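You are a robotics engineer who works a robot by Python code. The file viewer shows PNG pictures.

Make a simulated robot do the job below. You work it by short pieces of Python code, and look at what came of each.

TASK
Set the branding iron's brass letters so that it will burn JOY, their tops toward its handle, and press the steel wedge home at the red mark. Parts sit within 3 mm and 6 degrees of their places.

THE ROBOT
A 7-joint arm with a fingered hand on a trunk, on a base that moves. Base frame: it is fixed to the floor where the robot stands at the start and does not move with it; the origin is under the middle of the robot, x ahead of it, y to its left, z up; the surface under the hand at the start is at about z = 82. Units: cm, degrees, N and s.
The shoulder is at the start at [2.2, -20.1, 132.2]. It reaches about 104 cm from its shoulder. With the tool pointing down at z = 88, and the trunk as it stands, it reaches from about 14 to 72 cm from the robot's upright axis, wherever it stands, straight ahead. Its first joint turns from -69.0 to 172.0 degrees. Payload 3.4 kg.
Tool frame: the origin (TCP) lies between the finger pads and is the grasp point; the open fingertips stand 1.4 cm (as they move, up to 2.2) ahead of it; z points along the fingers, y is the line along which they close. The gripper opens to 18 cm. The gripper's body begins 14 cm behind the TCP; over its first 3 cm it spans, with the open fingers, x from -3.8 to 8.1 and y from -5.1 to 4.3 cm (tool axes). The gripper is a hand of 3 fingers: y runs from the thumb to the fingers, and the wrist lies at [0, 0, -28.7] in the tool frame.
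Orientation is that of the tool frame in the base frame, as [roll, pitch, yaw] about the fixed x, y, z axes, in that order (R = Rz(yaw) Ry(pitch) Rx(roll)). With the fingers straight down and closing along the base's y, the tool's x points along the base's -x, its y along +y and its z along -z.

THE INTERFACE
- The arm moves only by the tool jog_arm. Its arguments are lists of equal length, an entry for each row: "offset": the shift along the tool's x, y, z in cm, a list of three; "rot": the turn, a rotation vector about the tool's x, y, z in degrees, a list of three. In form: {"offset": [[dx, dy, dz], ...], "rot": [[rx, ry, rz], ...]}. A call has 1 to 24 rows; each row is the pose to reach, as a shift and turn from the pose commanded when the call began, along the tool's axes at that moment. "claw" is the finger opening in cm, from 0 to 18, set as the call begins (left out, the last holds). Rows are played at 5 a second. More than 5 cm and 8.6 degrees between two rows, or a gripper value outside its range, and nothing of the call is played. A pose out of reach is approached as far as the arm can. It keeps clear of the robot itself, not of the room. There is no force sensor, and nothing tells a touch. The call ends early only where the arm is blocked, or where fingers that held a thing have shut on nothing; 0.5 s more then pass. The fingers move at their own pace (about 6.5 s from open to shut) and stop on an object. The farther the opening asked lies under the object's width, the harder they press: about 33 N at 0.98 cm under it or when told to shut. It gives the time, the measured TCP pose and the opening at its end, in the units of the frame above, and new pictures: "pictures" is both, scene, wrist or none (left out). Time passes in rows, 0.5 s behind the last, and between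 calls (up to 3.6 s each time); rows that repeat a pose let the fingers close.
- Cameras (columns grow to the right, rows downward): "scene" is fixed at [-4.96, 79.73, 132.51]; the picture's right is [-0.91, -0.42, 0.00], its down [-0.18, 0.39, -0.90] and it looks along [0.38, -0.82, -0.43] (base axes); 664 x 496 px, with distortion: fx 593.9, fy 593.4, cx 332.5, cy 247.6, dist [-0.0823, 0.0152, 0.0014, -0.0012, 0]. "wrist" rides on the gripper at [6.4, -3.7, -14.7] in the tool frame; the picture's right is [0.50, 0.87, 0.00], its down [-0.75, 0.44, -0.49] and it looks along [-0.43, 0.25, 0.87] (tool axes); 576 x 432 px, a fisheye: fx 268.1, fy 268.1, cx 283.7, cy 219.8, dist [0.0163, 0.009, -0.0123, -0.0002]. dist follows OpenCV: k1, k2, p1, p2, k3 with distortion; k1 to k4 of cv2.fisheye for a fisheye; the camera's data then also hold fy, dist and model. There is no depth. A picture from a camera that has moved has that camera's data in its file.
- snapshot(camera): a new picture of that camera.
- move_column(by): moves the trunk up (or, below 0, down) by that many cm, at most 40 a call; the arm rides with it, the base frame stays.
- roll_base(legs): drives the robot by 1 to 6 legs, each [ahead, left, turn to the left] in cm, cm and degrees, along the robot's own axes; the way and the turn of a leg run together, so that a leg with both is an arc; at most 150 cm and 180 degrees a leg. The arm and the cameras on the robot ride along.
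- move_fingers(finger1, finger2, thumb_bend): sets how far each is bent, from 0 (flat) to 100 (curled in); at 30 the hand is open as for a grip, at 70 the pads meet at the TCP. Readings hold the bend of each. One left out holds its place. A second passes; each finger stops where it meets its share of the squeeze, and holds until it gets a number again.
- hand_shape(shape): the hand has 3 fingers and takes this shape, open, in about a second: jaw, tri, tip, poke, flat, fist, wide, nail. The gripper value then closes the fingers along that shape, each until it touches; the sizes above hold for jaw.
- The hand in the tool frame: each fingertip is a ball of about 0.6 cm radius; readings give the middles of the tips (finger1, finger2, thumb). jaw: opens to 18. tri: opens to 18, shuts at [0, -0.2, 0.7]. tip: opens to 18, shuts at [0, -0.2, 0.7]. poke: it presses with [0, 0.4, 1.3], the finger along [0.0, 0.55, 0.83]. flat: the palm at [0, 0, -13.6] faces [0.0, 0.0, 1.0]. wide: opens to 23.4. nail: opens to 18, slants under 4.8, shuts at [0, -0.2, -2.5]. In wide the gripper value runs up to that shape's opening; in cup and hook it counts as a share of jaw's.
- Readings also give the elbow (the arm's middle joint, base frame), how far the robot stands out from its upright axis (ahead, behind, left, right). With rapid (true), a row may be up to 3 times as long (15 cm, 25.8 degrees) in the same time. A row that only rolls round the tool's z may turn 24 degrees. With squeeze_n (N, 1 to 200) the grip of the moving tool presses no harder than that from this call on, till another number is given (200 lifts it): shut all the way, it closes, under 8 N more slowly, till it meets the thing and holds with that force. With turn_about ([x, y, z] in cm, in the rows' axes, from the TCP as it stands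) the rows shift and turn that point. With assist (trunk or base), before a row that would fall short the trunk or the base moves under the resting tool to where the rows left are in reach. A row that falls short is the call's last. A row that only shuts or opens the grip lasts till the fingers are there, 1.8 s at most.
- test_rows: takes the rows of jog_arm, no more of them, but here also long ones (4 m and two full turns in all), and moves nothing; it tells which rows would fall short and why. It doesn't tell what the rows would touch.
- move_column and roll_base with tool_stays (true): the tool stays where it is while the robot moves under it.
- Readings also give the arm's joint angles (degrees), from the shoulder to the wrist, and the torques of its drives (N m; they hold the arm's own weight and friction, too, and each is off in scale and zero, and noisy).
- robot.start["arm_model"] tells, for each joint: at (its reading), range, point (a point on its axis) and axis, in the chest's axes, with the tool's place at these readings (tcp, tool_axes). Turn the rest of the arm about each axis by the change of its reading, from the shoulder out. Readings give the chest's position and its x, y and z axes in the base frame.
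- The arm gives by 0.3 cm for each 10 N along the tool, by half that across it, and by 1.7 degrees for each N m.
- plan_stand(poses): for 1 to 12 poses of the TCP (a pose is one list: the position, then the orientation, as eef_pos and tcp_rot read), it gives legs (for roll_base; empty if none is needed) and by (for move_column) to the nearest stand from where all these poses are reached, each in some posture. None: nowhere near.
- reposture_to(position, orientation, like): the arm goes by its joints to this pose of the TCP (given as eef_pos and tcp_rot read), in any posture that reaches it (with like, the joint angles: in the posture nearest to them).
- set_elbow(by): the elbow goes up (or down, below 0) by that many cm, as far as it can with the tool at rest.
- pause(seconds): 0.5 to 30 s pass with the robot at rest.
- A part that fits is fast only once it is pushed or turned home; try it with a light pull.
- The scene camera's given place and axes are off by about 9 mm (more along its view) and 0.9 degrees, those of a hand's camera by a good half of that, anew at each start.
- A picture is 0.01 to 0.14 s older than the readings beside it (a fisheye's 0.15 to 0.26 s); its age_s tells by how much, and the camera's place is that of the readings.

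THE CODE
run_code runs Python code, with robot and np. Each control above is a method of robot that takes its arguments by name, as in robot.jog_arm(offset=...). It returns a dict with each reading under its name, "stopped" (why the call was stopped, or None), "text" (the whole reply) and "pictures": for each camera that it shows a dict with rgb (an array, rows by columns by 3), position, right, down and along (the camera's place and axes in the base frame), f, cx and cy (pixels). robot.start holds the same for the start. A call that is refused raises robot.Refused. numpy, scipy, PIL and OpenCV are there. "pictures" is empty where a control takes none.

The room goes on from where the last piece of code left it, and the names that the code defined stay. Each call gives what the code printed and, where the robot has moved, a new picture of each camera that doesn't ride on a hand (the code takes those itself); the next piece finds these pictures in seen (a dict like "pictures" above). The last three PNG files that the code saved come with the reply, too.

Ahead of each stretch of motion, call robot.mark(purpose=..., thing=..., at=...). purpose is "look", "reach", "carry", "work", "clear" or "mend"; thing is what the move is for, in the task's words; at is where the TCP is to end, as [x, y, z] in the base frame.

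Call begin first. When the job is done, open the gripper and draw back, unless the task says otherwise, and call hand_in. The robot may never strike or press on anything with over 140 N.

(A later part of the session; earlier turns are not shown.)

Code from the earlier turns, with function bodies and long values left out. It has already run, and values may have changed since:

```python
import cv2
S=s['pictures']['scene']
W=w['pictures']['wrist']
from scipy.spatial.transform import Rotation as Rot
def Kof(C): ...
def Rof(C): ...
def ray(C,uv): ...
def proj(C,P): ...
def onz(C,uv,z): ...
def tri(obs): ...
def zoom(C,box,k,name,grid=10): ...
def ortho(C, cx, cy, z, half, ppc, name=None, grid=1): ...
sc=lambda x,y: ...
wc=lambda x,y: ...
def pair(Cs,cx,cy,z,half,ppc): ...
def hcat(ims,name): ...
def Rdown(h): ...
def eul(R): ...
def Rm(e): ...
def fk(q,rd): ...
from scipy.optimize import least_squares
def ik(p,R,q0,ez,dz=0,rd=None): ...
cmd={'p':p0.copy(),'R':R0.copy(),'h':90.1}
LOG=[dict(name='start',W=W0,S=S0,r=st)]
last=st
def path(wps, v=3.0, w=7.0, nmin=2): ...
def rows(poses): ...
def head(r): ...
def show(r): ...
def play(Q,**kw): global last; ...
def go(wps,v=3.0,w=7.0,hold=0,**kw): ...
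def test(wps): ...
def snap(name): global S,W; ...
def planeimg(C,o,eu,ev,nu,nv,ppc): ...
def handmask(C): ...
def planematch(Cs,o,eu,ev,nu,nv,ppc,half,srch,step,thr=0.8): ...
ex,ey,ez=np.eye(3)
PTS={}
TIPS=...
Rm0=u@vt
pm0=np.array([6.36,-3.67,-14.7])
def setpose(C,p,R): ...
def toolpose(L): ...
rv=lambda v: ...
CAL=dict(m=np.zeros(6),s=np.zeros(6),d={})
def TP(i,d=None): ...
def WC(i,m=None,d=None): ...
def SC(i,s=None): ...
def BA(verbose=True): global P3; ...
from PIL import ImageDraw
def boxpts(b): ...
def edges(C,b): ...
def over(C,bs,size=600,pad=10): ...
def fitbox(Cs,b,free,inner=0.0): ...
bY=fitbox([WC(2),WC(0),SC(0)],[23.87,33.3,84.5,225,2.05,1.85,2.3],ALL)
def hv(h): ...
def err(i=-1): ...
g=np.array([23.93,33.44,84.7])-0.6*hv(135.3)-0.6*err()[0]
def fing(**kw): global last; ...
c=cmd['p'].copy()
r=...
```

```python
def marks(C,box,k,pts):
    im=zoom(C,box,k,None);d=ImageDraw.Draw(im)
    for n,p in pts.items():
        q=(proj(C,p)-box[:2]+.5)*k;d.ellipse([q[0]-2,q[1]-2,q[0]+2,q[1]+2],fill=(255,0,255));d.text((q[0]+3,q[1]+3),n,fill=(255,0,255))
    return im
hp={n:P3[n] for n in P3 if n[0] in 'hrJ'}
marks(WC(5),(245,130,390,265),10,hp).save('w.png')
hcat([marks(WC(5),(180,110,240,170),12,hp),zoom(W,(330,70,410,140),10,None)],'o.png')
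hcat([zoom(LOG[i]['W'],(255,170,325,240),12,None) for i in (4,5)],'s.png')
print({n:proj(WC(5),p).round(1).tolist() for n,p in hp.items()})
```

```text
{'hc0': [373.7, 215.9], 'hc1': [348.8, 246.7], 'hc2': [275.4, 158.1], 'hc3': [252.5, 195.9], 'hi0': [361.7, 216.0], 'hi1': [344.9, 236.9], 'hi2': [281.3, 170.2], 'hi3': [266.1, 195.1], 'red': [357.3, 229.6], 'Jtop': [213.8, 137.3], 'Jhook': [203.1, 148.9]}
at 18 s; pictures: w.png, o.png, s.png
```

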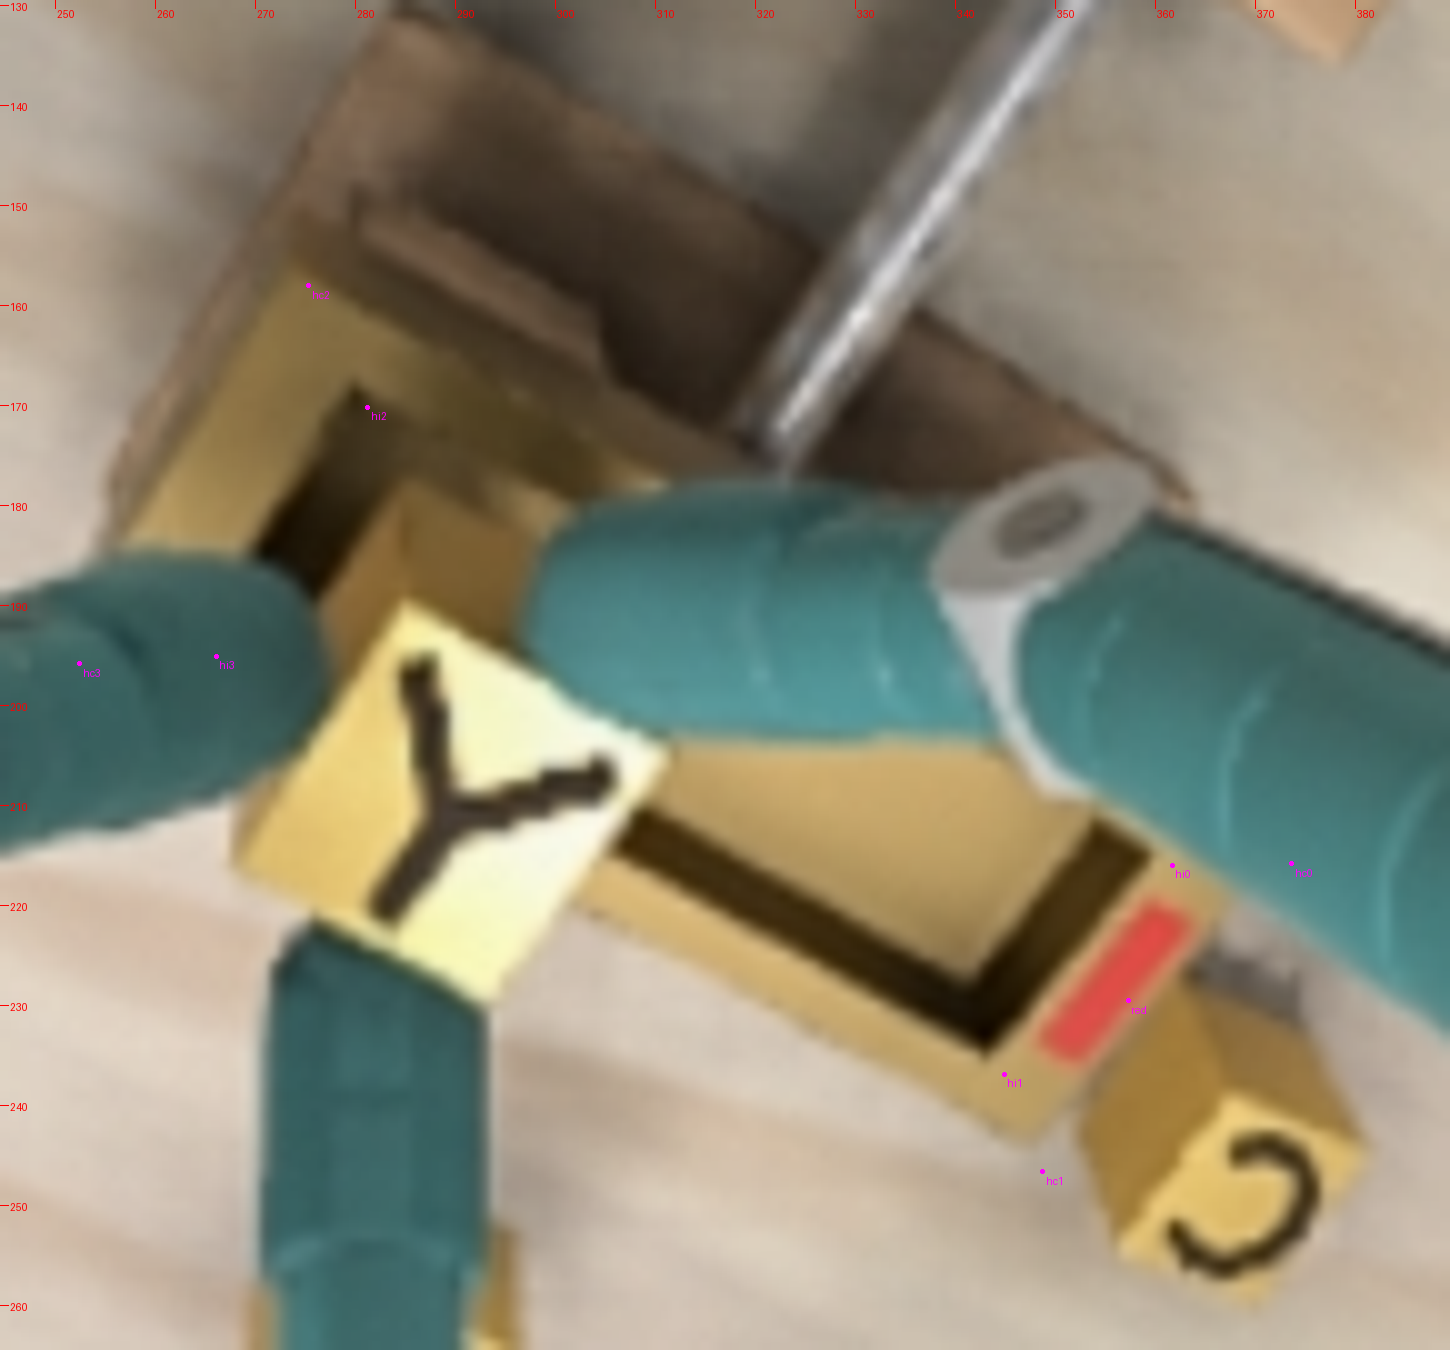

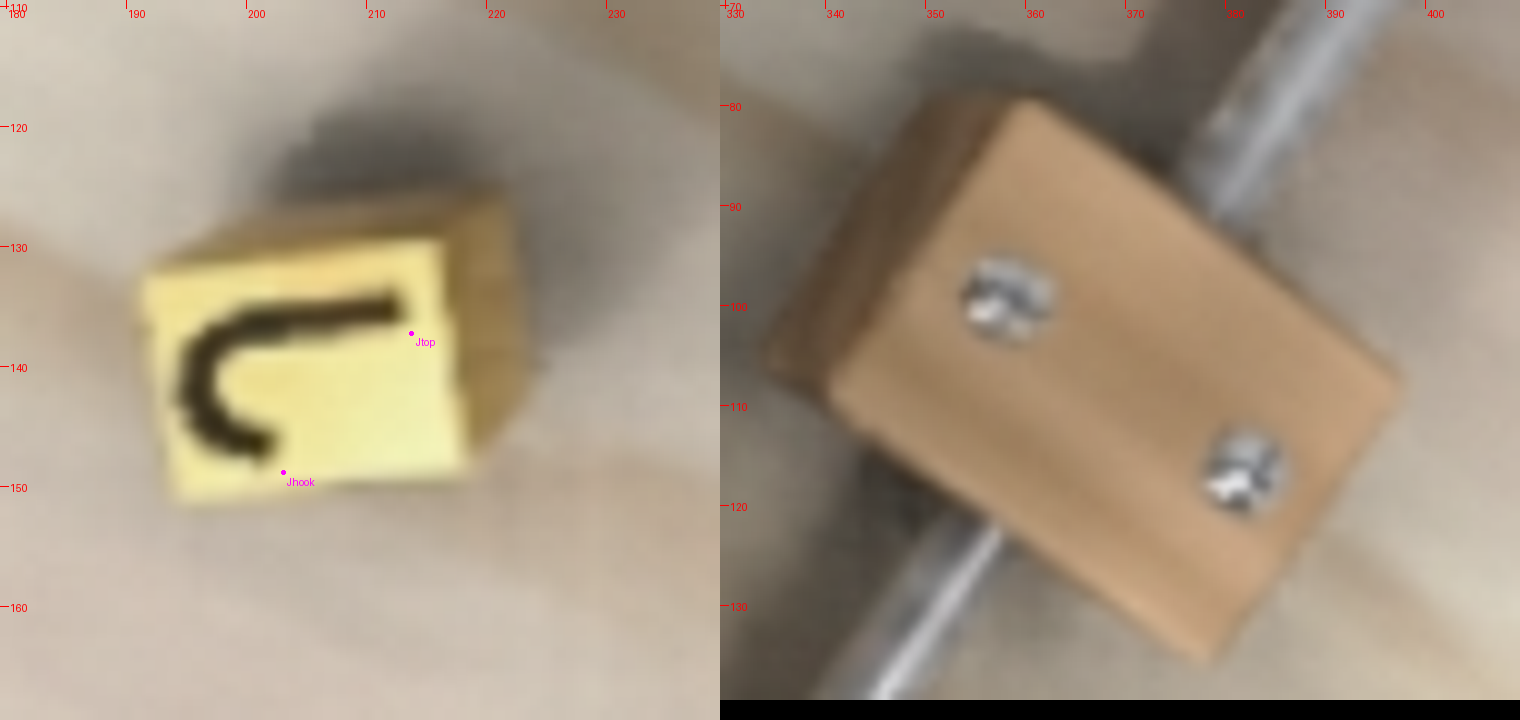

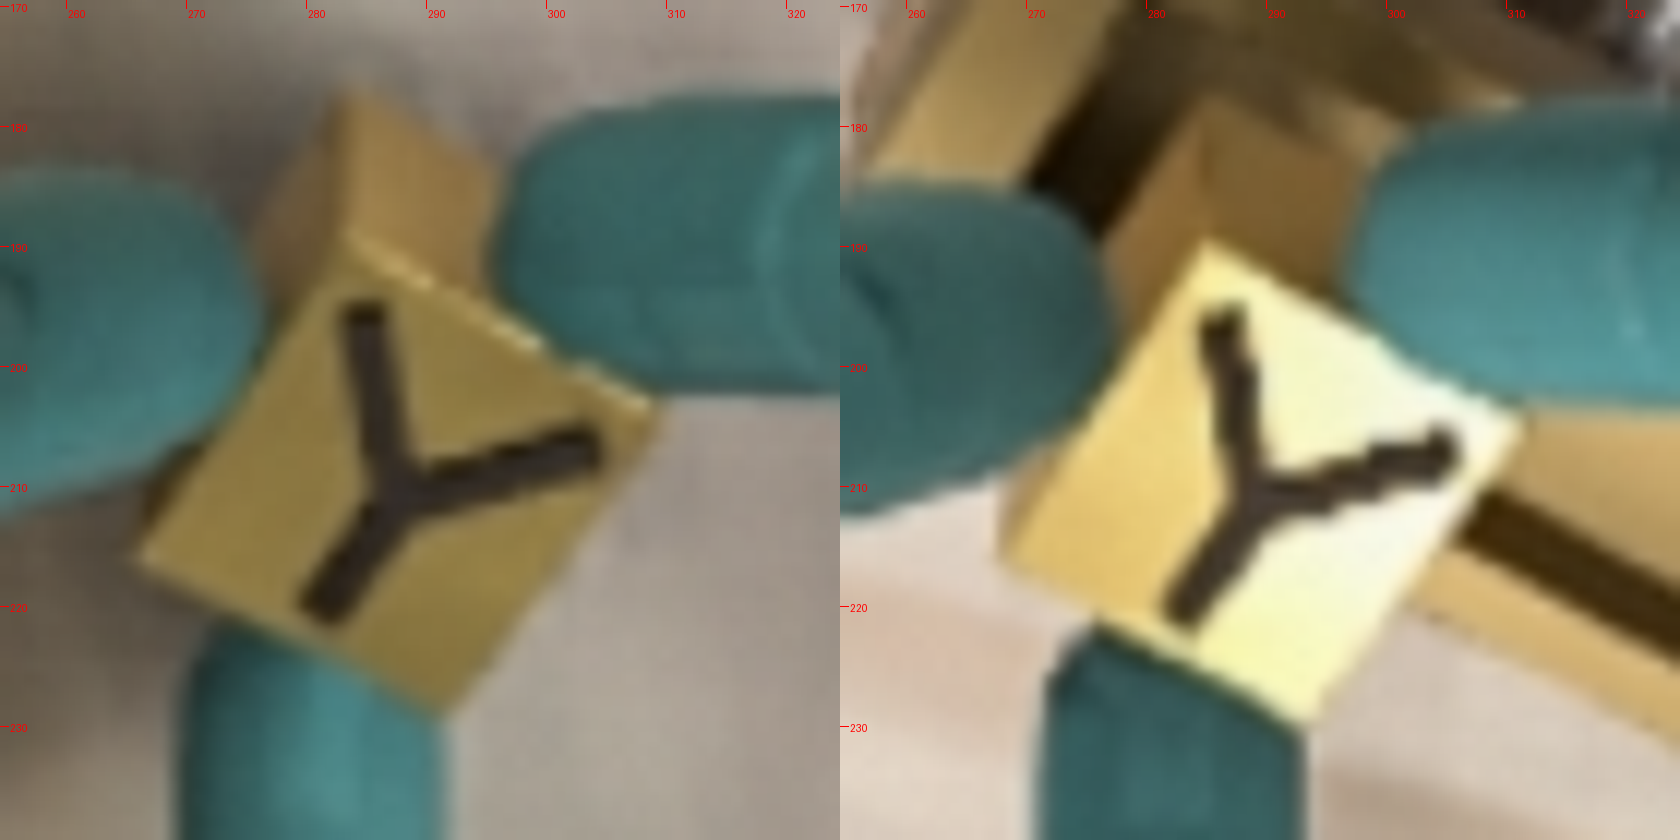

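```python
def TP(i,d=None):
    p,R=toolpose(LOG[i]); d=CAL['d'].get(i%len(LOG),np.zeros(9)) if d is None else d
    return p+d[:3],rv(d[3:6])@R
def WC(i,m=None,d=None):
    m=CAL['m'] if m is None else m; d=CAL['d'].get(i%len(LOG),np.zeros(9)) if d is None else d; p,R=TP(i,d)
    wob=d[6:9] if len(d)>6 else 0
    return setpose(LOG[i]['W'],p+R@(pm0+m[:3]),R@rv(m[3:]+wob)@Rm0)
def BA(verbose=True):
    global P3
    names=list(PTS); views=sorted({k for o in PTS.values() for k in o if k!='S'}|{t[0] for t in TIPS})
    ob={k:([i for i,n in enumerate(names) if k in PTS[n]],np.array([PTS[n][k] for n in names if k in PTS[n]],float)) for k in views+['S']}
    def solve(x):
        C={k:WC(k,x[:6],x[12+9*j:21+9*j]) for j,k in enumerate(views)};C['S']=SC(0,x[6:12])
        A=np.zeros((len(names),3,3));b=np.zeros((len(names),3))
        for k,(ix,uv) in ob.items():
            if not ix: continue
            d=ray(C[k],uv);M=(np.eye(3)-d[:,:,None]*d[:,None,:])*wt[k][:,None,None];A[ix]+=M;b[ix]+=M@C[k]['position']
        return C,np.linalg.solve(A,b[...,None])[...,0]
    x0=np.r_[CAL['m'],CAL['s'],np.concatenate([np.r_[CAL['d'].get(k,[]),np.zeros(9)][:9] for k in views])]
    wt={k:np.ones(len(v[0])) for k,v in ob.items()}; C,P=solve(x0)
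    wt={k:(C[k]['f']/np.linalg.norm(P[v[0]]-C[k]['position'],axis=1))**2 for k,v in ob.items()}
    def f(x,parts=False):
        C,P=solve(x); e=[(proj(C[k],P[ix])-uv).ravel()/0.4 for k,(ix,uv) in ob.items() if ix]; t=[]
        for i,j,w,s in TIPS:
            n=views.index(i);p,R=TP(i,x[12+9*n:21+9*n]);T=p+R@np.array(LOG[i]['r']['fingertips'][j])
            if w: t.append((proj(C[i],T)-w)/1.0)
            if s: t.append((proj(C['S'],T)-s)/0.8)
        if parts: return np.concatenate(e)*.4,np.concatenate(t)
        return np.concatenate(e+t+[x[:3]/.35,x[3:6]/.4,x[6:9]/.8,x[9:12]/.7,(x[12:].reshape(-1,9)/[.04,.04,.04,.1,.1,.1,.15,.15,.15]).ravel()])
    r=least_squares(f,x0,loss='soft_l1',f_scale=1.5,max_nfev=15);x=r.x
    CAL.update(m=x[:6],s=x[6:12],d={k:x[12+9*j:21+9*j] for j,k in enumerate(views)})
    e,t=f(x,True);P3=dict(zip(names,solve(x)[1]))
    print('mount',x[:6],'sd',np.sqrt(np.diag(np.linalg.inv(r.jac.T@r.jac)))[:6],'scene',x[6:12],'rms',e.std().round(2),np.median(abs(e)).round(2),'tips',t.std().round(2))
    if verbose:
        print(x[12:].reshape(-1,9))
        for n in names:
            if not n[1:].isdigit() or n[0] not in 'bt': print(n,P3[n])
for n,uv in {'hc1':(347.3,244.3),'hc2':(274,155.5),'hi0':(359.8,214.6),'hi1':(343.3,235),'hi2':(279.7,167.5),'red':(355.7,227.4),'Jtop':(211.8,135),'Jhook':(201.3,146.8)}.items(): PTS[n][5]=uv
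PTS['scr1']={5:(382,116.6),0:(314.5,92),1:(201.8,104),'S':(292.8,286.5)}
PTS['scr2']={5:(358.2,99.4),0:(327.8,100),1:(216.4,118.8),'S':(286,293)}
for n,uv in {'Yj':(290.2,212.3),'Ya':(287.6,197.3),'Yb':(306.3,208.5),'Ys':(283.8,221.6)}.items(): PTS[n][3]=uv
TIPS+=[(3,0,(316,186.3),(294.8,417.3)),(3,1,(281.2,237.3),(259,426.3)),(3,2,(247,186),(268.7,401)),(5,0,(306.5,191.5),None),(5,2,(267.5,196),(326.5,282.5)),(5,1,None,(343,279))]
BA(False)
def tablematch(views,tag):
    M=planematch([WC(i) for i in views],np.array([14,-7,82.1]),ex,ey,46,50,8,14,5,16,0.85);n=0
    for i,(p,ob) in enumerate(M):
        o={views[k]:v for k,v in ob.items()};q,e=tri([(WC(k),v) for k,v in o.items()])
        if abs(q[2]-82.1)<.6 and max(e)<.15: PTS['t%d%03d'%(tag,i)]=o;n+=1
    print('table matches',n)
tablematch([0,1,2,3,5],1)
BA()
T=np.array([P3[n] for n in P3 if n[0]=='t']);print(np.median(T[:,2]),np.linalg.lstsq(np.c_[T[:,:2]-[30,10],np.ones(len(T))],T[:,2],rcond=None)[0].tolist())
```

```text
mount [ 0.13 -0.01  0.1   0.02  0.18 -0.33] sd [0.04 0.04 0.05 0.13 0.14 0.15] scene [-0.76  1.35  0.97 -0.17 -0.03  0.09] rms 0.48 0.05 tips 0.83
table matches 36
mount [ 0.13  0.06  0.06  0.24  0.21 -0.24] sd [0.04 0.04 0.04 0.11 0.12 0.14] scene [-0.76  1.41  0.86 -0.23 -0.07  0.05] rms 0.44 0.07 tips 0.83
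[[-0.02  0.06 -0.    0.03  0.03 -0.03 -0.08  0.06 -0.04]
 [ 0.02 -0.01 -0.05  0.07  0.    0.02 -0.02  0.01 -0.  ]
 [ 0.01  0.06  0.01  0.01 -0.   -0.02 -0.01 -0.04  0.06]
 [-0.   -0.03  0.01 -0.05 -0.04 -0.01  0.21  0.04  0.03]
 [-0.01 -0.07  0.02  0.02  0.    0.02 -0.02 -0.03 -0.08]]
hc0 [29.78  2.45 87.62]
hc1 [26.37  2.4  87.72]
hc2 [29.5  11.63 87.62]
hc3 [26.07 11.55 87.71]
hi0 [29.17  3.29 87.58]
hi1 [26.92  3.28 87.68]
hi2 [28.95 10.8  87.66]
hi3 [26.68 10.71 87.72]
red [28.05  2.84 87.66]
Jtop [27.61 16.57 84.65]
Jhook [26.25 16.92 84.61]
Yj [24.   33.46 84.61]
Ya [23.9  32.41 84.65]
Yb [22.98 33.46 84.6 ]
Ys [24.56 34.02 84.6 ]
Yc1 [22.61 33.43 82.21]
scr1 [36.43  6.06 85.51]
scr2 [36.36  8.46 85.55]
82.14253416488458 [-0.0064222213508130415, -0.0035151672089028807, 82.29626193313887]
at 18 s; pictures: none, as the robot has not moved
```

```python
def fitcorners(obs,b,sd):
    b=np.array(b,float);sd=np.array(sd,float)
    def f(x):
        P=boxpts(x);return np.concatenate([(proj(C,P[i])-uv)/.5 for C,d in obs for i,uv in d.items()]+[(x-b)/sd])
    r=least_squares(f,b);print(' res',(r.fun[:-len(b)]*.5).round(1));return r.x
hY=fitcorners([(WC(5),{0:(285,189.2),1:(267.7,216.5),2:(293.2,230.6),3:(311.7,204.3),4:(285.2,177.3)}),(SC(5),{4:(322.3,290.2),5:(335.6,293.3),6:(340.3,287.5),1:(335.4,278.7)})],[27.9,9.6,91.2,2,2.1,1.9,2.4,0,0],[1,1,.1,5,.2,.2,.1,3,3])
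print(hY,TP(5)[0],cmd['p'])
ob=lambda ns:[((SC(0) if k=='S' else WC(k)),{i:PTS[n][k] for i,n in enumerate(ns) if k in PTS[n]}) for k in ('S',0,1,5)]
o=ob(['hi2','hi3','hi1','hi0']);o[3][1].update({6:(341.5,227.8),7:(354.2,211.3)})
SL=fitcorners(o,[27.9,7,87.65,2,2.25,7.5,1.2],[1,1,1,5,.3,.5,.5]);print(SL)
HO=fitcorners(ob(['hc2','hc3','hc1','hc0']),[27.9,7,87.65,2,3.4,9.2,1.6],[1,1,1,5,.3,.5,.5]);print(HO)
def inslot(p): return rv([0,0,SL[3]]).T@(np.array(p[:3])-SL[:3])
def fromslot(p): return rv([0,0,SL[3]])@np.array(p,float)+SL[:3]
print(np.array([inslot(p) for p in boxpts(hY)]))
hcat([over(WC(5),[hY,SL],900),over(SC(5),[hY,SL,HO],900)],'o.png')
```

```text
res [ 0.2  0.2 -0.1  0.2  0.  -0.3 -0.1  0.1 -0.  -0.4  0.2  0.3 -0.  -0.3
  0.2 -0.4 -0.2  0.3]
[27.9   9.36 91.21  1.44  2.17  1.93  2.41 -1.01  1.39] [27.89  9.94 91.56] [27.8   9.95 91.3 ]
 res [-0.2  0.2 -0.5  0.4  0.6  0.1  0.6 -0.3  0.1  0.   0.   0.5 -0.   0.2
  0.8 -0.2  0.3 -0.5 -0.4  0.3  0.2  0.3  0.9 -0.2 -0.   0.7  0.  -0.1
 -0.4  0.5 -0.3  0.8  2.3 -2. ]
[27.92  7.03 87.66  1.43  2.19  7.45  1.01]
 res [-0.3  0.1 -0.   0.2 -0.   0.3  0.1 -0.1  0.6 -0.1 -0.2 -0.2 -0.6 -0.2
  0.3 -0.2 -0.4  0.1 -0.2  0.1  0.4  0.1 -0.1  0.3 -0.1  0.2  0.1  0.1]
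[27.93  7.   87.67  1.71  3.42  9.17  1.6 ]
[[ 1.13  3.29  3.51]
 [-1.04  3.29  3.56]
 [-1.04  1.36  3.6 ]
 [ 1.13  1.36  3.54]
 [ 1.07  3.25  1.1 ]
 [-1.1   3.25  1.16]
 [-1.1   1.32  1.19]
 [ 1.07  1.32  1.14]]
at 18 s; pictures: o.png
```

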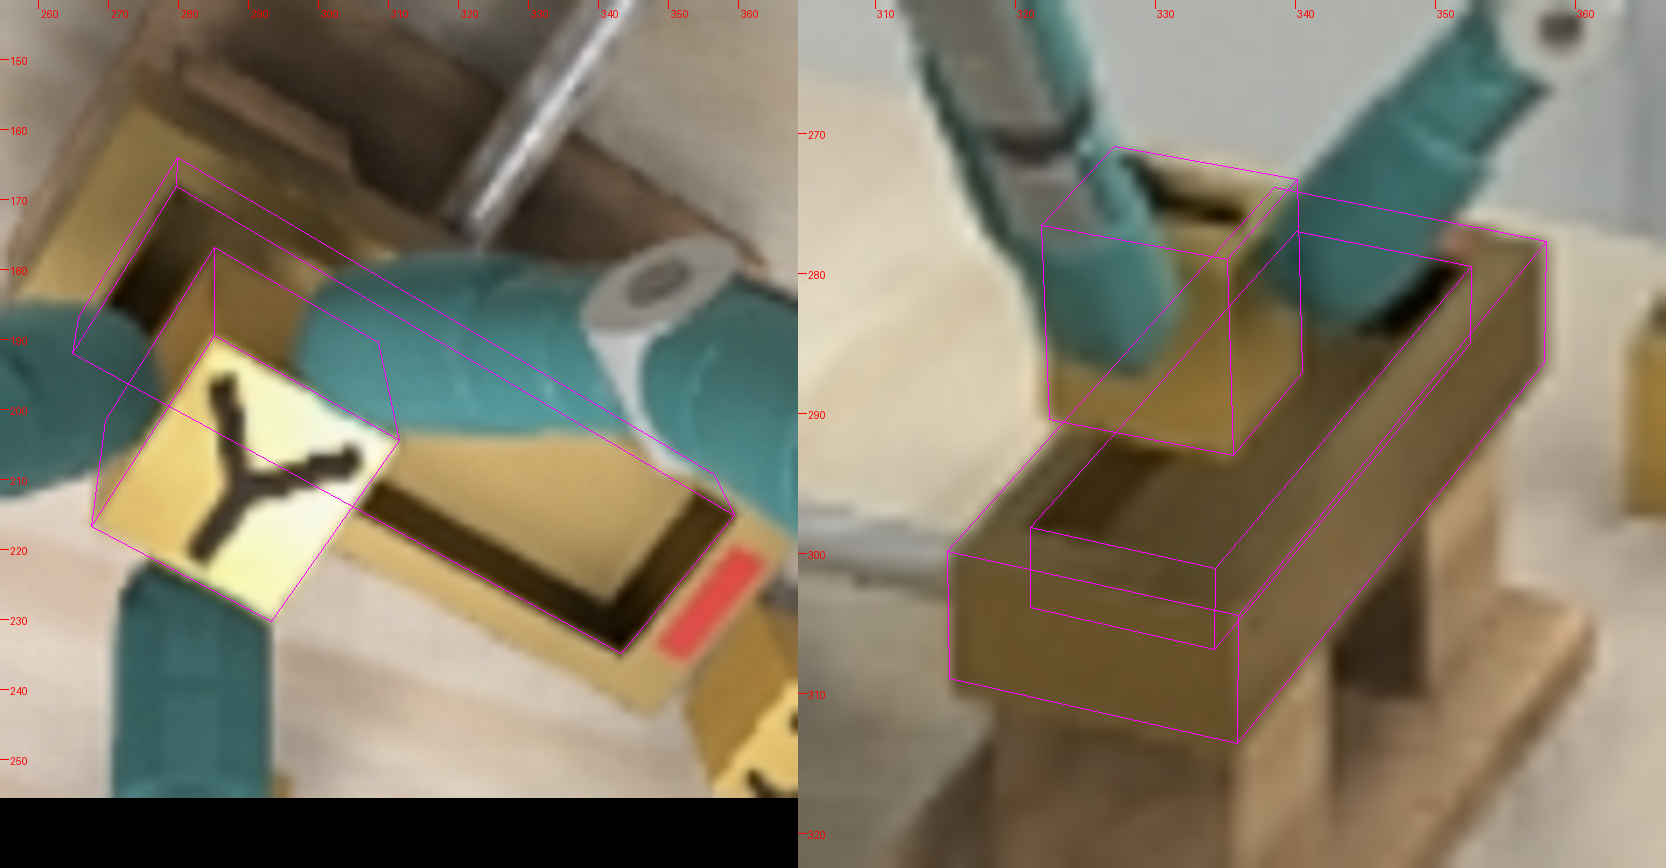

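```python
SL[3]=1.65;SL[4]=2.27;SL[5]=7.5
def held(b,i0,i1=-1):
    pa,Ra=TP(i0);pb,Rb=TP(i1);D=Rb@Ra.T;o=np.array(b,float).copy();o[:3]=pb+D@(o[:3]-pa)
    o[3]+=np.degrees(np.arctan2(D[1,0],D[0,0]));return o
r=go([(27.79,10.25,90.9,272),(27.79,10.28,90.4,272)],v=0.35)
snap('Yrim'); print(err())
b=held(hY,5);print(np.array([inslot(p) for p in boxpts(b)])[4:])
hcat([over(WC(-1),[b,SL],900),over(SC(-1),[b,SL],900)],'o.png')
hcat([zoom(W,(255,155,365,245),9,None),zoom(S,(310,265,360,315),16,None)],'s.png')
```

```text
t 19.2 stopped None pos [27.8, 10.3, 90.55] rot [-180.0, 0.0, 2.1] h 272.1 w 0.92 
 bend [65.0, 65.0, 69.0] tips [[1.45, 0.83, 0.79], [-1.54, 0.94, 0.74], [0.04, -1.05, 0.79]] 
 q [77.7, 8.7, -98.5, 111.5, -105.7, 85.3, 12.3] tq [13.03, -2.31, 6.46, 0.84, 1.08, -0.16, -0.3] elbow [39.53, -22.58, 123.32]
LOG 6
(array([0.09, 0.07, 0.23]), array([0.01, 0.02, 0.1 ]))
[[ 1.08  3.66  0.17]
 [-1.09  3.67  0.22]
 [-1.1   1.74  0.25]
 [ 1.07  1.73  0.2 ]]
at 19 s; pictures: scene, w.png, o.png, s.png
```

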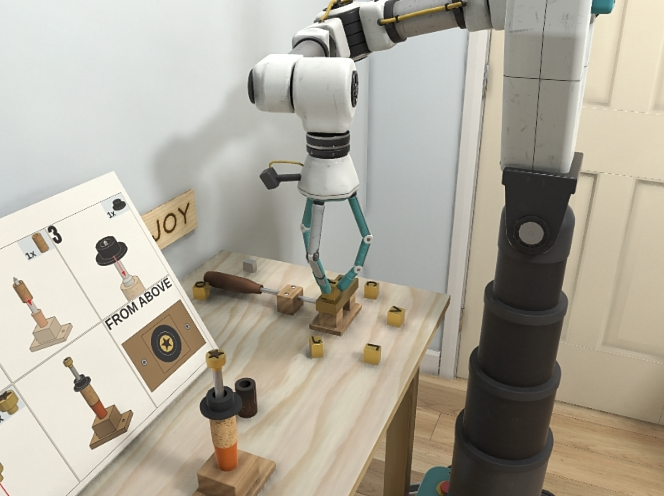

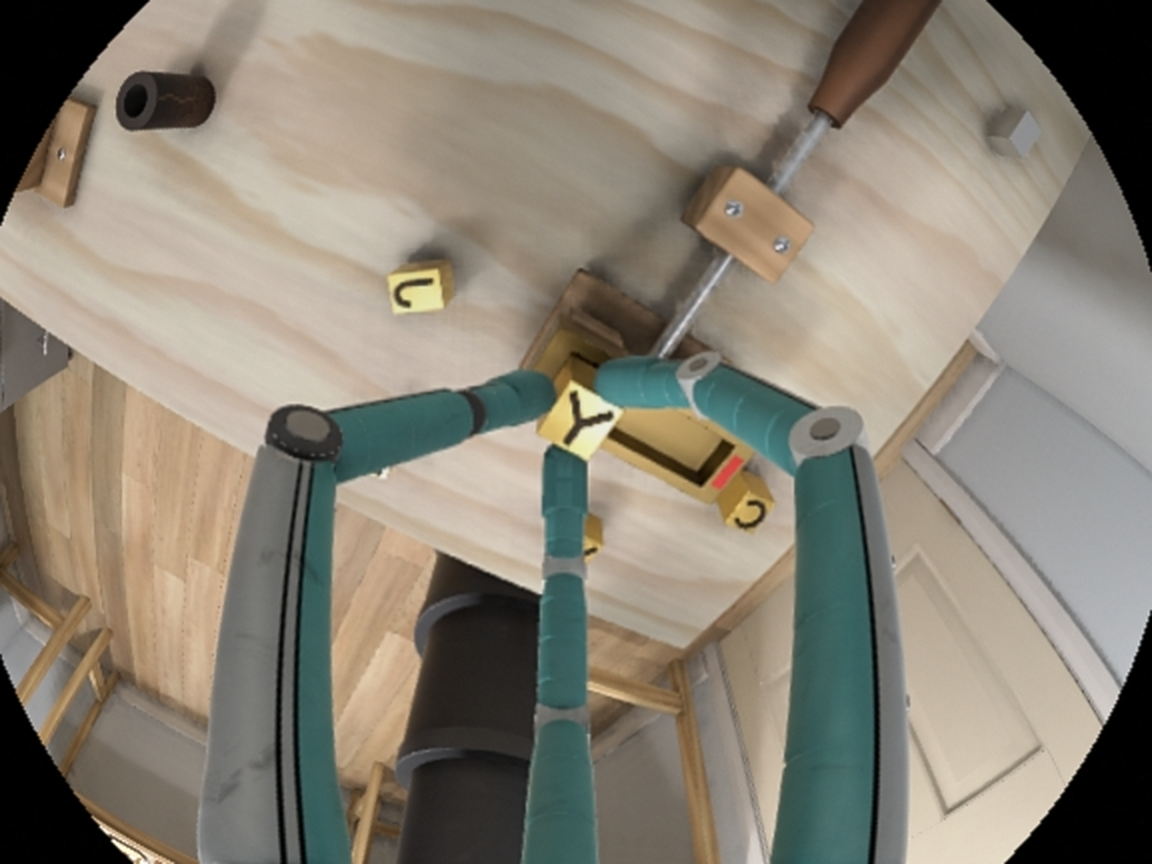

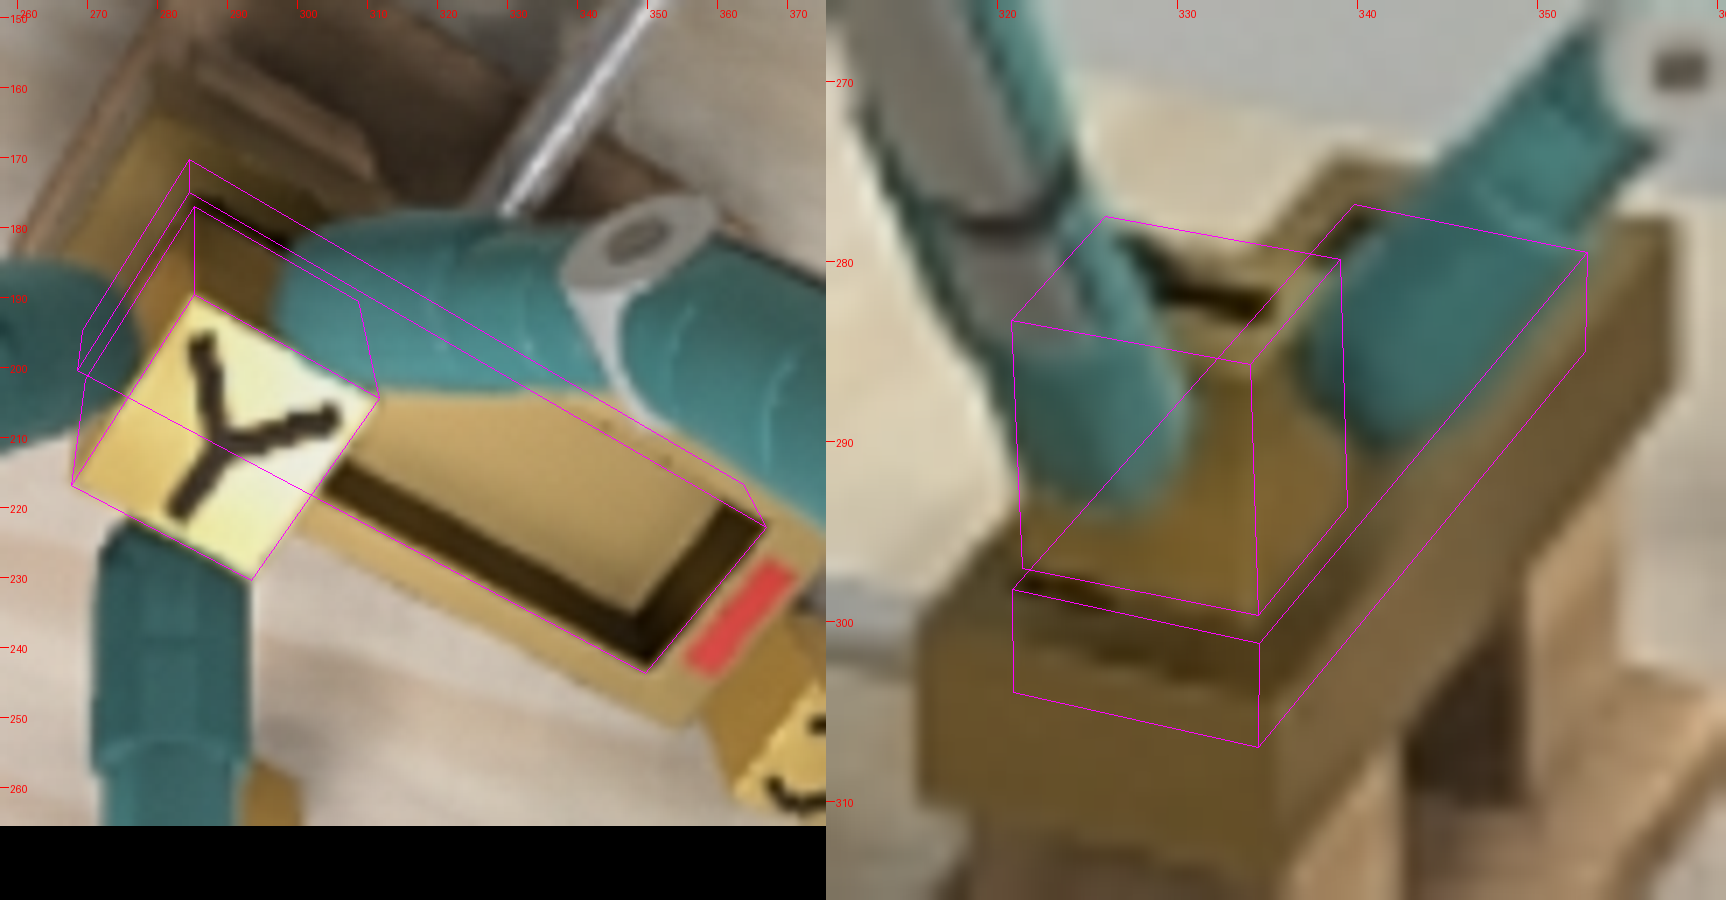

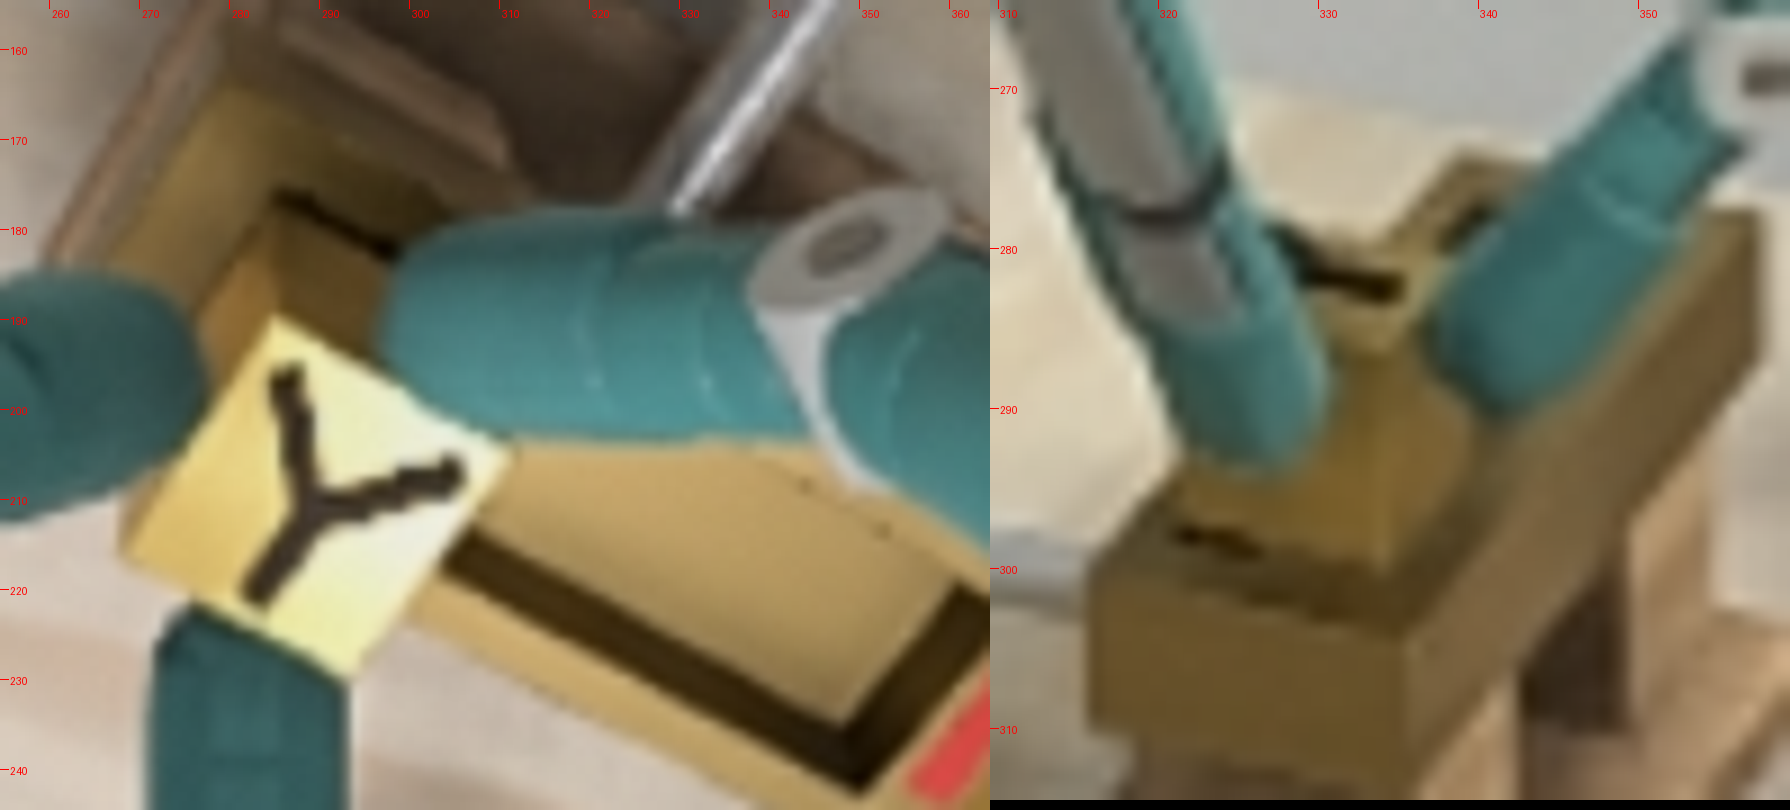

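```python
r=go([(27.80,10.26,89.25,272)],v=0.3)
snap('Yin'); print(err())
b=held(hY,5);print(np.array([inslot(p) for p in boxpts(b)])[4:])
hcat([over(WC(-1),[b,SL],900),over(SC(-1),[b,SL],900)],'o.png')
```

```text
t 20.7 stopped None pos [27.7, 10.37, 89.36] rot [-180.0, 0.1, 2.1] h 272.1 w 0.97 
 bend [64.0, 65.0, 69.0] tips [[1.53, 1.08, 0.77], [-1.46, 1.06, 0.82], [-0.04, -0.91, 0.73]] 
 q [76.7, 8.7, -99.4, 110.8, -106.9, 84.5, 12.0] tq [12.72, -2.77, 6.35, 1.01, 1.02, -0.37, -0.23] elbow [39.69, -22.66, 122.44]
LOG 7
(array([-0.07,  0.13,  0.19]), array([0.01, 0.09, 0.1 ]))
[[ 0.93  3.7  -1.02]
 [-1.24  3.71 -0.97]
 [-1.24  1.78 -0.94]
 [ 0.93  1.78 -0.99]]
at 21 s; pictures: scene, w.png, o.png
```

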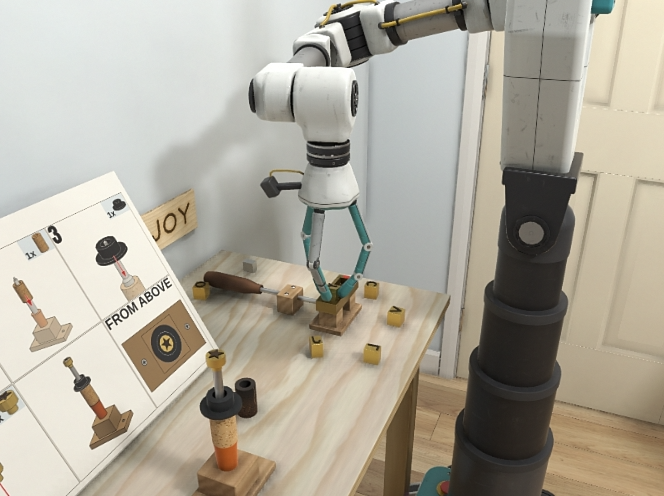

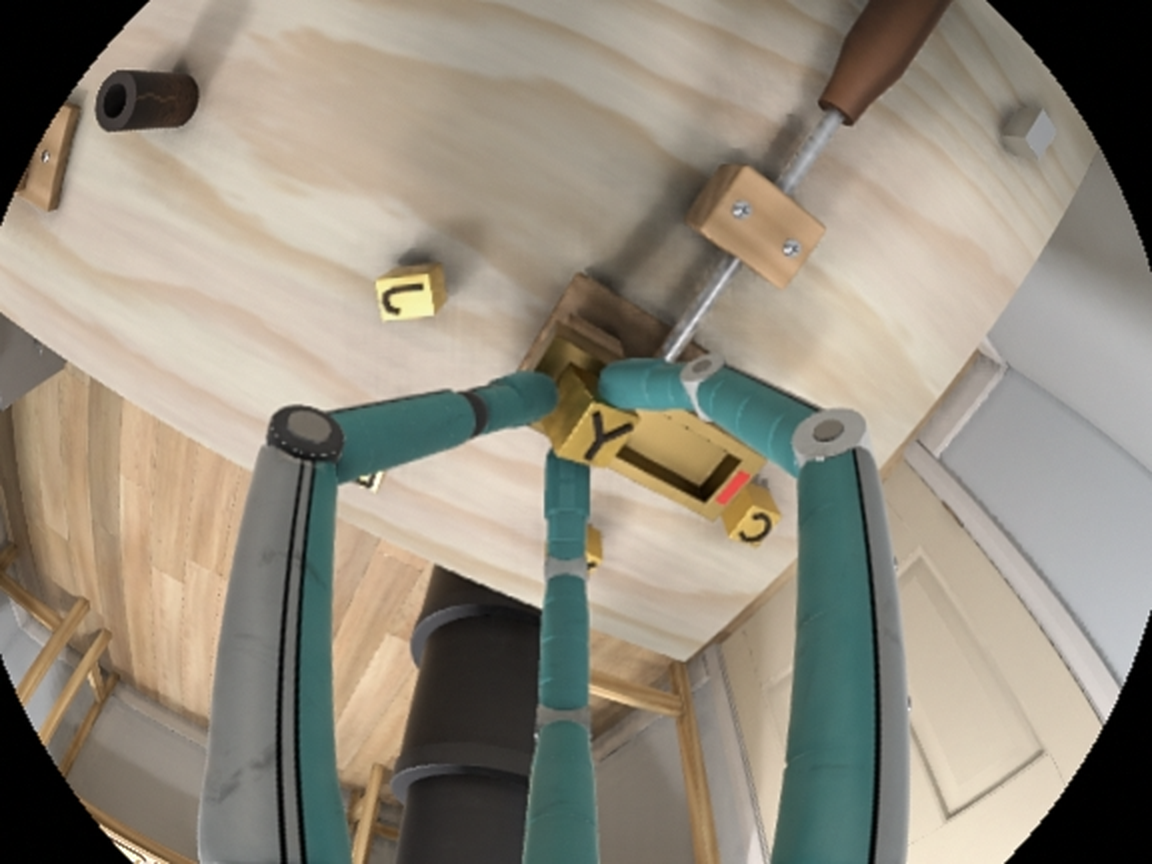

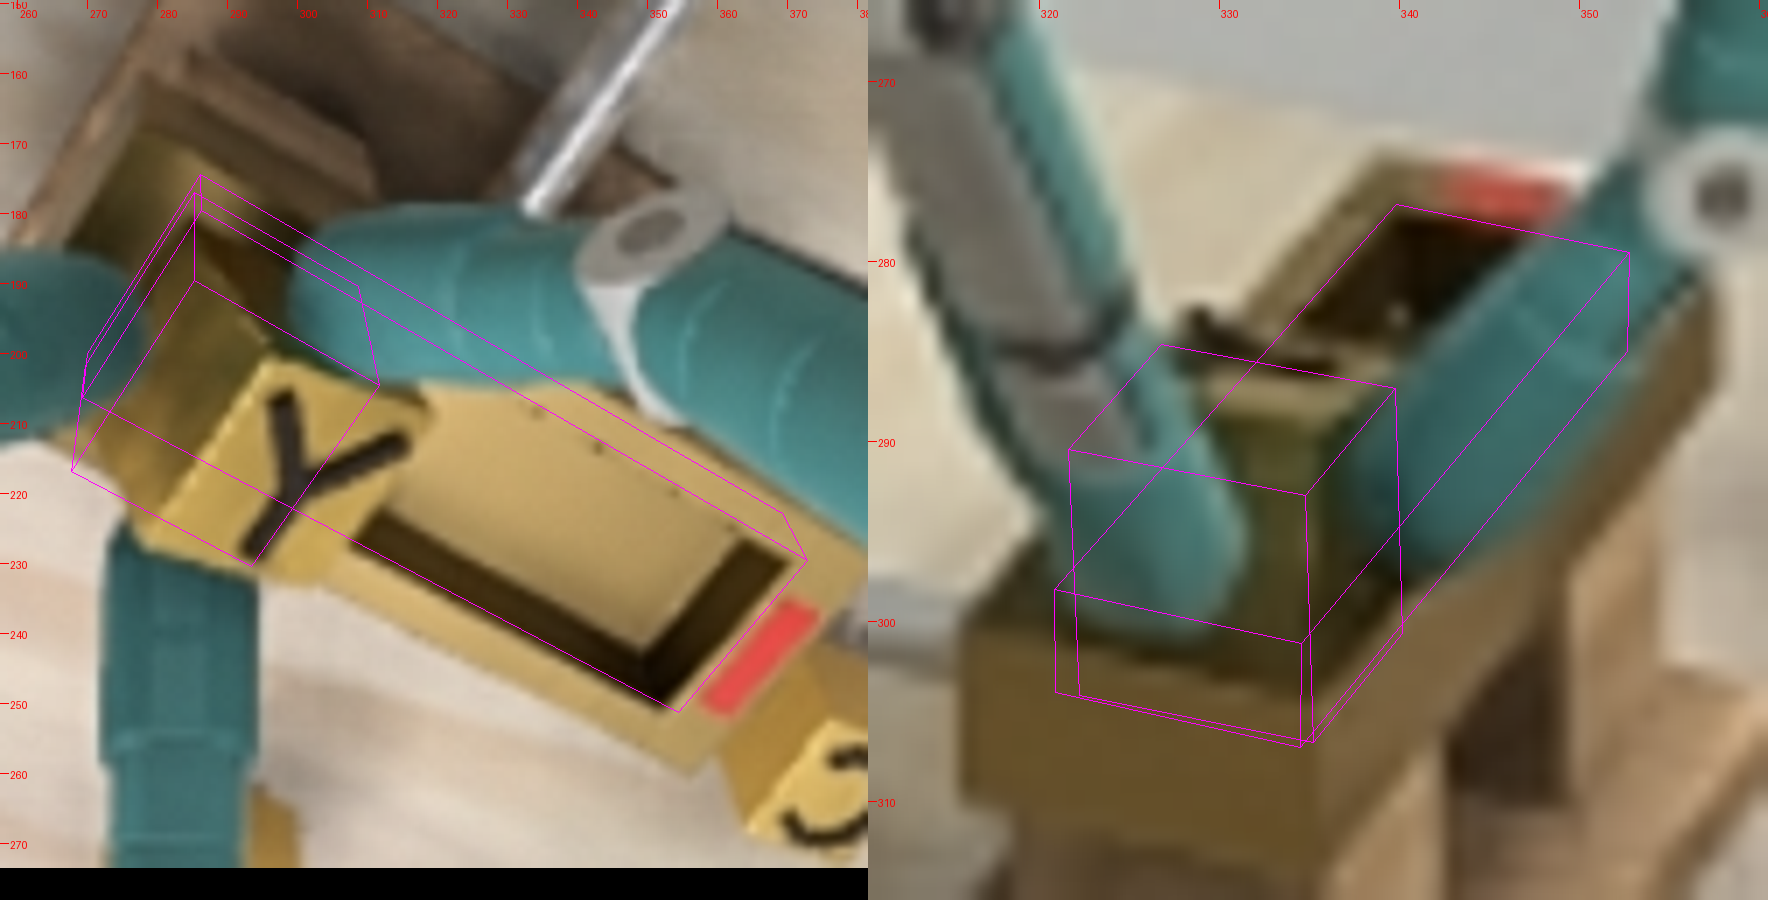

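```python
hcat([zoom(W,(255,165,335,245),12,None),zoom(S,(310,270,355,315),18,None)],'s.png')
def track(i,j,names=None,half=6):
    # carry named points from wrist view i to view j by patch matching on their level plane
    for n in names or ['hc1','hi0','hi1','red','Jtop','Jhook','scr1','scr2']:
        if i not in PTS[n]: continue
        p=onz(WC(i),PTS[n][i],P3[n][2]);ppc=20;a=.6;s=.5
        A,_=planeimg(WC(i),p-[a,a,0],ex,ey,2*a+.051,2*a+.051,ppc);B,_=planeimg(WC(j),p-[a+s,a+s,0],ex,ey,2*(a+s)+.051,2*(a+s)+.051,ppc)
        Rr=cv2.matchTemplate(B,A,cv2.TM_CCOEFF_NORMED);_,mx,_,(u,v)=cv2.minMaxLoc(Rr)
        if mx<.85 or min(u,v)==0 or max(u,v)==len(Rr)-1: continue
        du=.5*(Rr[v,u-1]-Rr[v,u+1])/(Rr[v,u-1]-2*mx+Rr[v,u+1]);dv=.5*(Rr[v-1,u]-Rr[v+1,u])/(Rr[v-1,u]-2*mx+Rr[v+1,u])
        d=np.array([(u+du)/ppc-s,(v+dv)/ppc-s,0]);PTS[n][j]=proj(WC(j),p+d);print(n,d[:2],round(mx,2),end='; ')
    print()
def resect(j):
    ns=[n for n in PTS if j in PTS[n] and n in P3];P=np.array([P3[n] for n in ns]);uv=np.array([PTS[n][j] for n in ns])
    r=least_squares(lambda d:np.r_[(proj(WC(j,None,d),P)-uv).ravel()/.4,d/[.05,.05,.05,.1,.1,.1,.15,.15,.15]],np.zeros(9),loss='soft_l1',f_scale=1.5);CAL['d'][j]=r.x;print('d',j,r.x,len(ns))
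for j in (6,7): track(5,j);resect(j);print(TP(j)[0])
print(np.array([inslot(p) for p in boxpts(held(hY,5,6))])[4:])
b=fitcorners([(WC(7),{0:(295.5,200.5),1:(277,227),2:(301,233.5),3:(318.7,207.7),4:(281.5,184)}),(SC(7),{1:(336.3,289)})],[27.8,9,89.6,2,2.13,1.9,2.4,25,0],[1,1,1,5,.02,.02,.02,20,5])
print(b);print(np.array([inslot(p) for p in boxpts(b)]))
p,R=TP(7);print([inslot(p+R@np.array(t)) for t in last['fingertips']])
hcat([over(WC(-1),[b,SL],900),over(SC(-1),[b,SL],900)],'o.png')
```

```text
hc1 [0.09 0.15] 0.94; hi0 [ 0.08 -0.01] 0.93; hi1 [ 0.06 -0.  ] 0.99; red [ 0.13 -0.01] 0.98; Jtop [ 0.05 -0.07] 0.97; Jhook [ 0.07 -0.08] 0.97; scr1 [ 0.02 -0.04] 0.92; 
d 6 [-0.01  0.02  0.05 -0.02  0.01 -0.   -0.01 -0.08  0.03] 7
[27.87 10.38 90.68]
hc1 [-0.09  0.21] 0.91; hi1 [-0.09  0.17] 0.99; red [-0.01  0.15] 0.98; Jtop [-0.1   0.08] 0.97; Jhook [-0.09  0.06] 0.98; scr1 [-0.15  0.14] 0.91; scr2 [-0.13  0.1 ] 0.86; 
d 7 [ 0.07 -0.02  0.07 -0.04 -0.02  0.01 -0.24  0.12 -0.07] 7
[27.81 10.37 89.51]
[[ 1.07  3.68  0.22]
 [-1.1   3.69  0.27]
 [-1.1   1.76  0.3 ]
 [ 1.07  1.76  0.25]]
 res [-0.5 -0.8  1.2  0.1  0.   0.5 -1.   0.8  0.3 -1.2  1.4 -0.8]
[27.67  8.94 89.02  1.85  2.12  1.91  2.39 19.95  5.98]
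[[ 0.88  2.83  1.6 ]
 [-1.24  2.79  1.79]
 [-1.26  0.99  1.13]
 [ 0.85  1.03  0.94]
 [ 0.66  3.65 -0.64]
 [-1.46  3.61 -0.44]
 [-1.48  1.81 -1.1 ]
 [ 0.63  1.86 -1.29]]
[array([1.52, 2.27, 1.08]), array([-1.47,  2.27,  1.04]), array([-0.06,  4.25,  1.12])]
at 21 s; pictures: s.png, o.png
```

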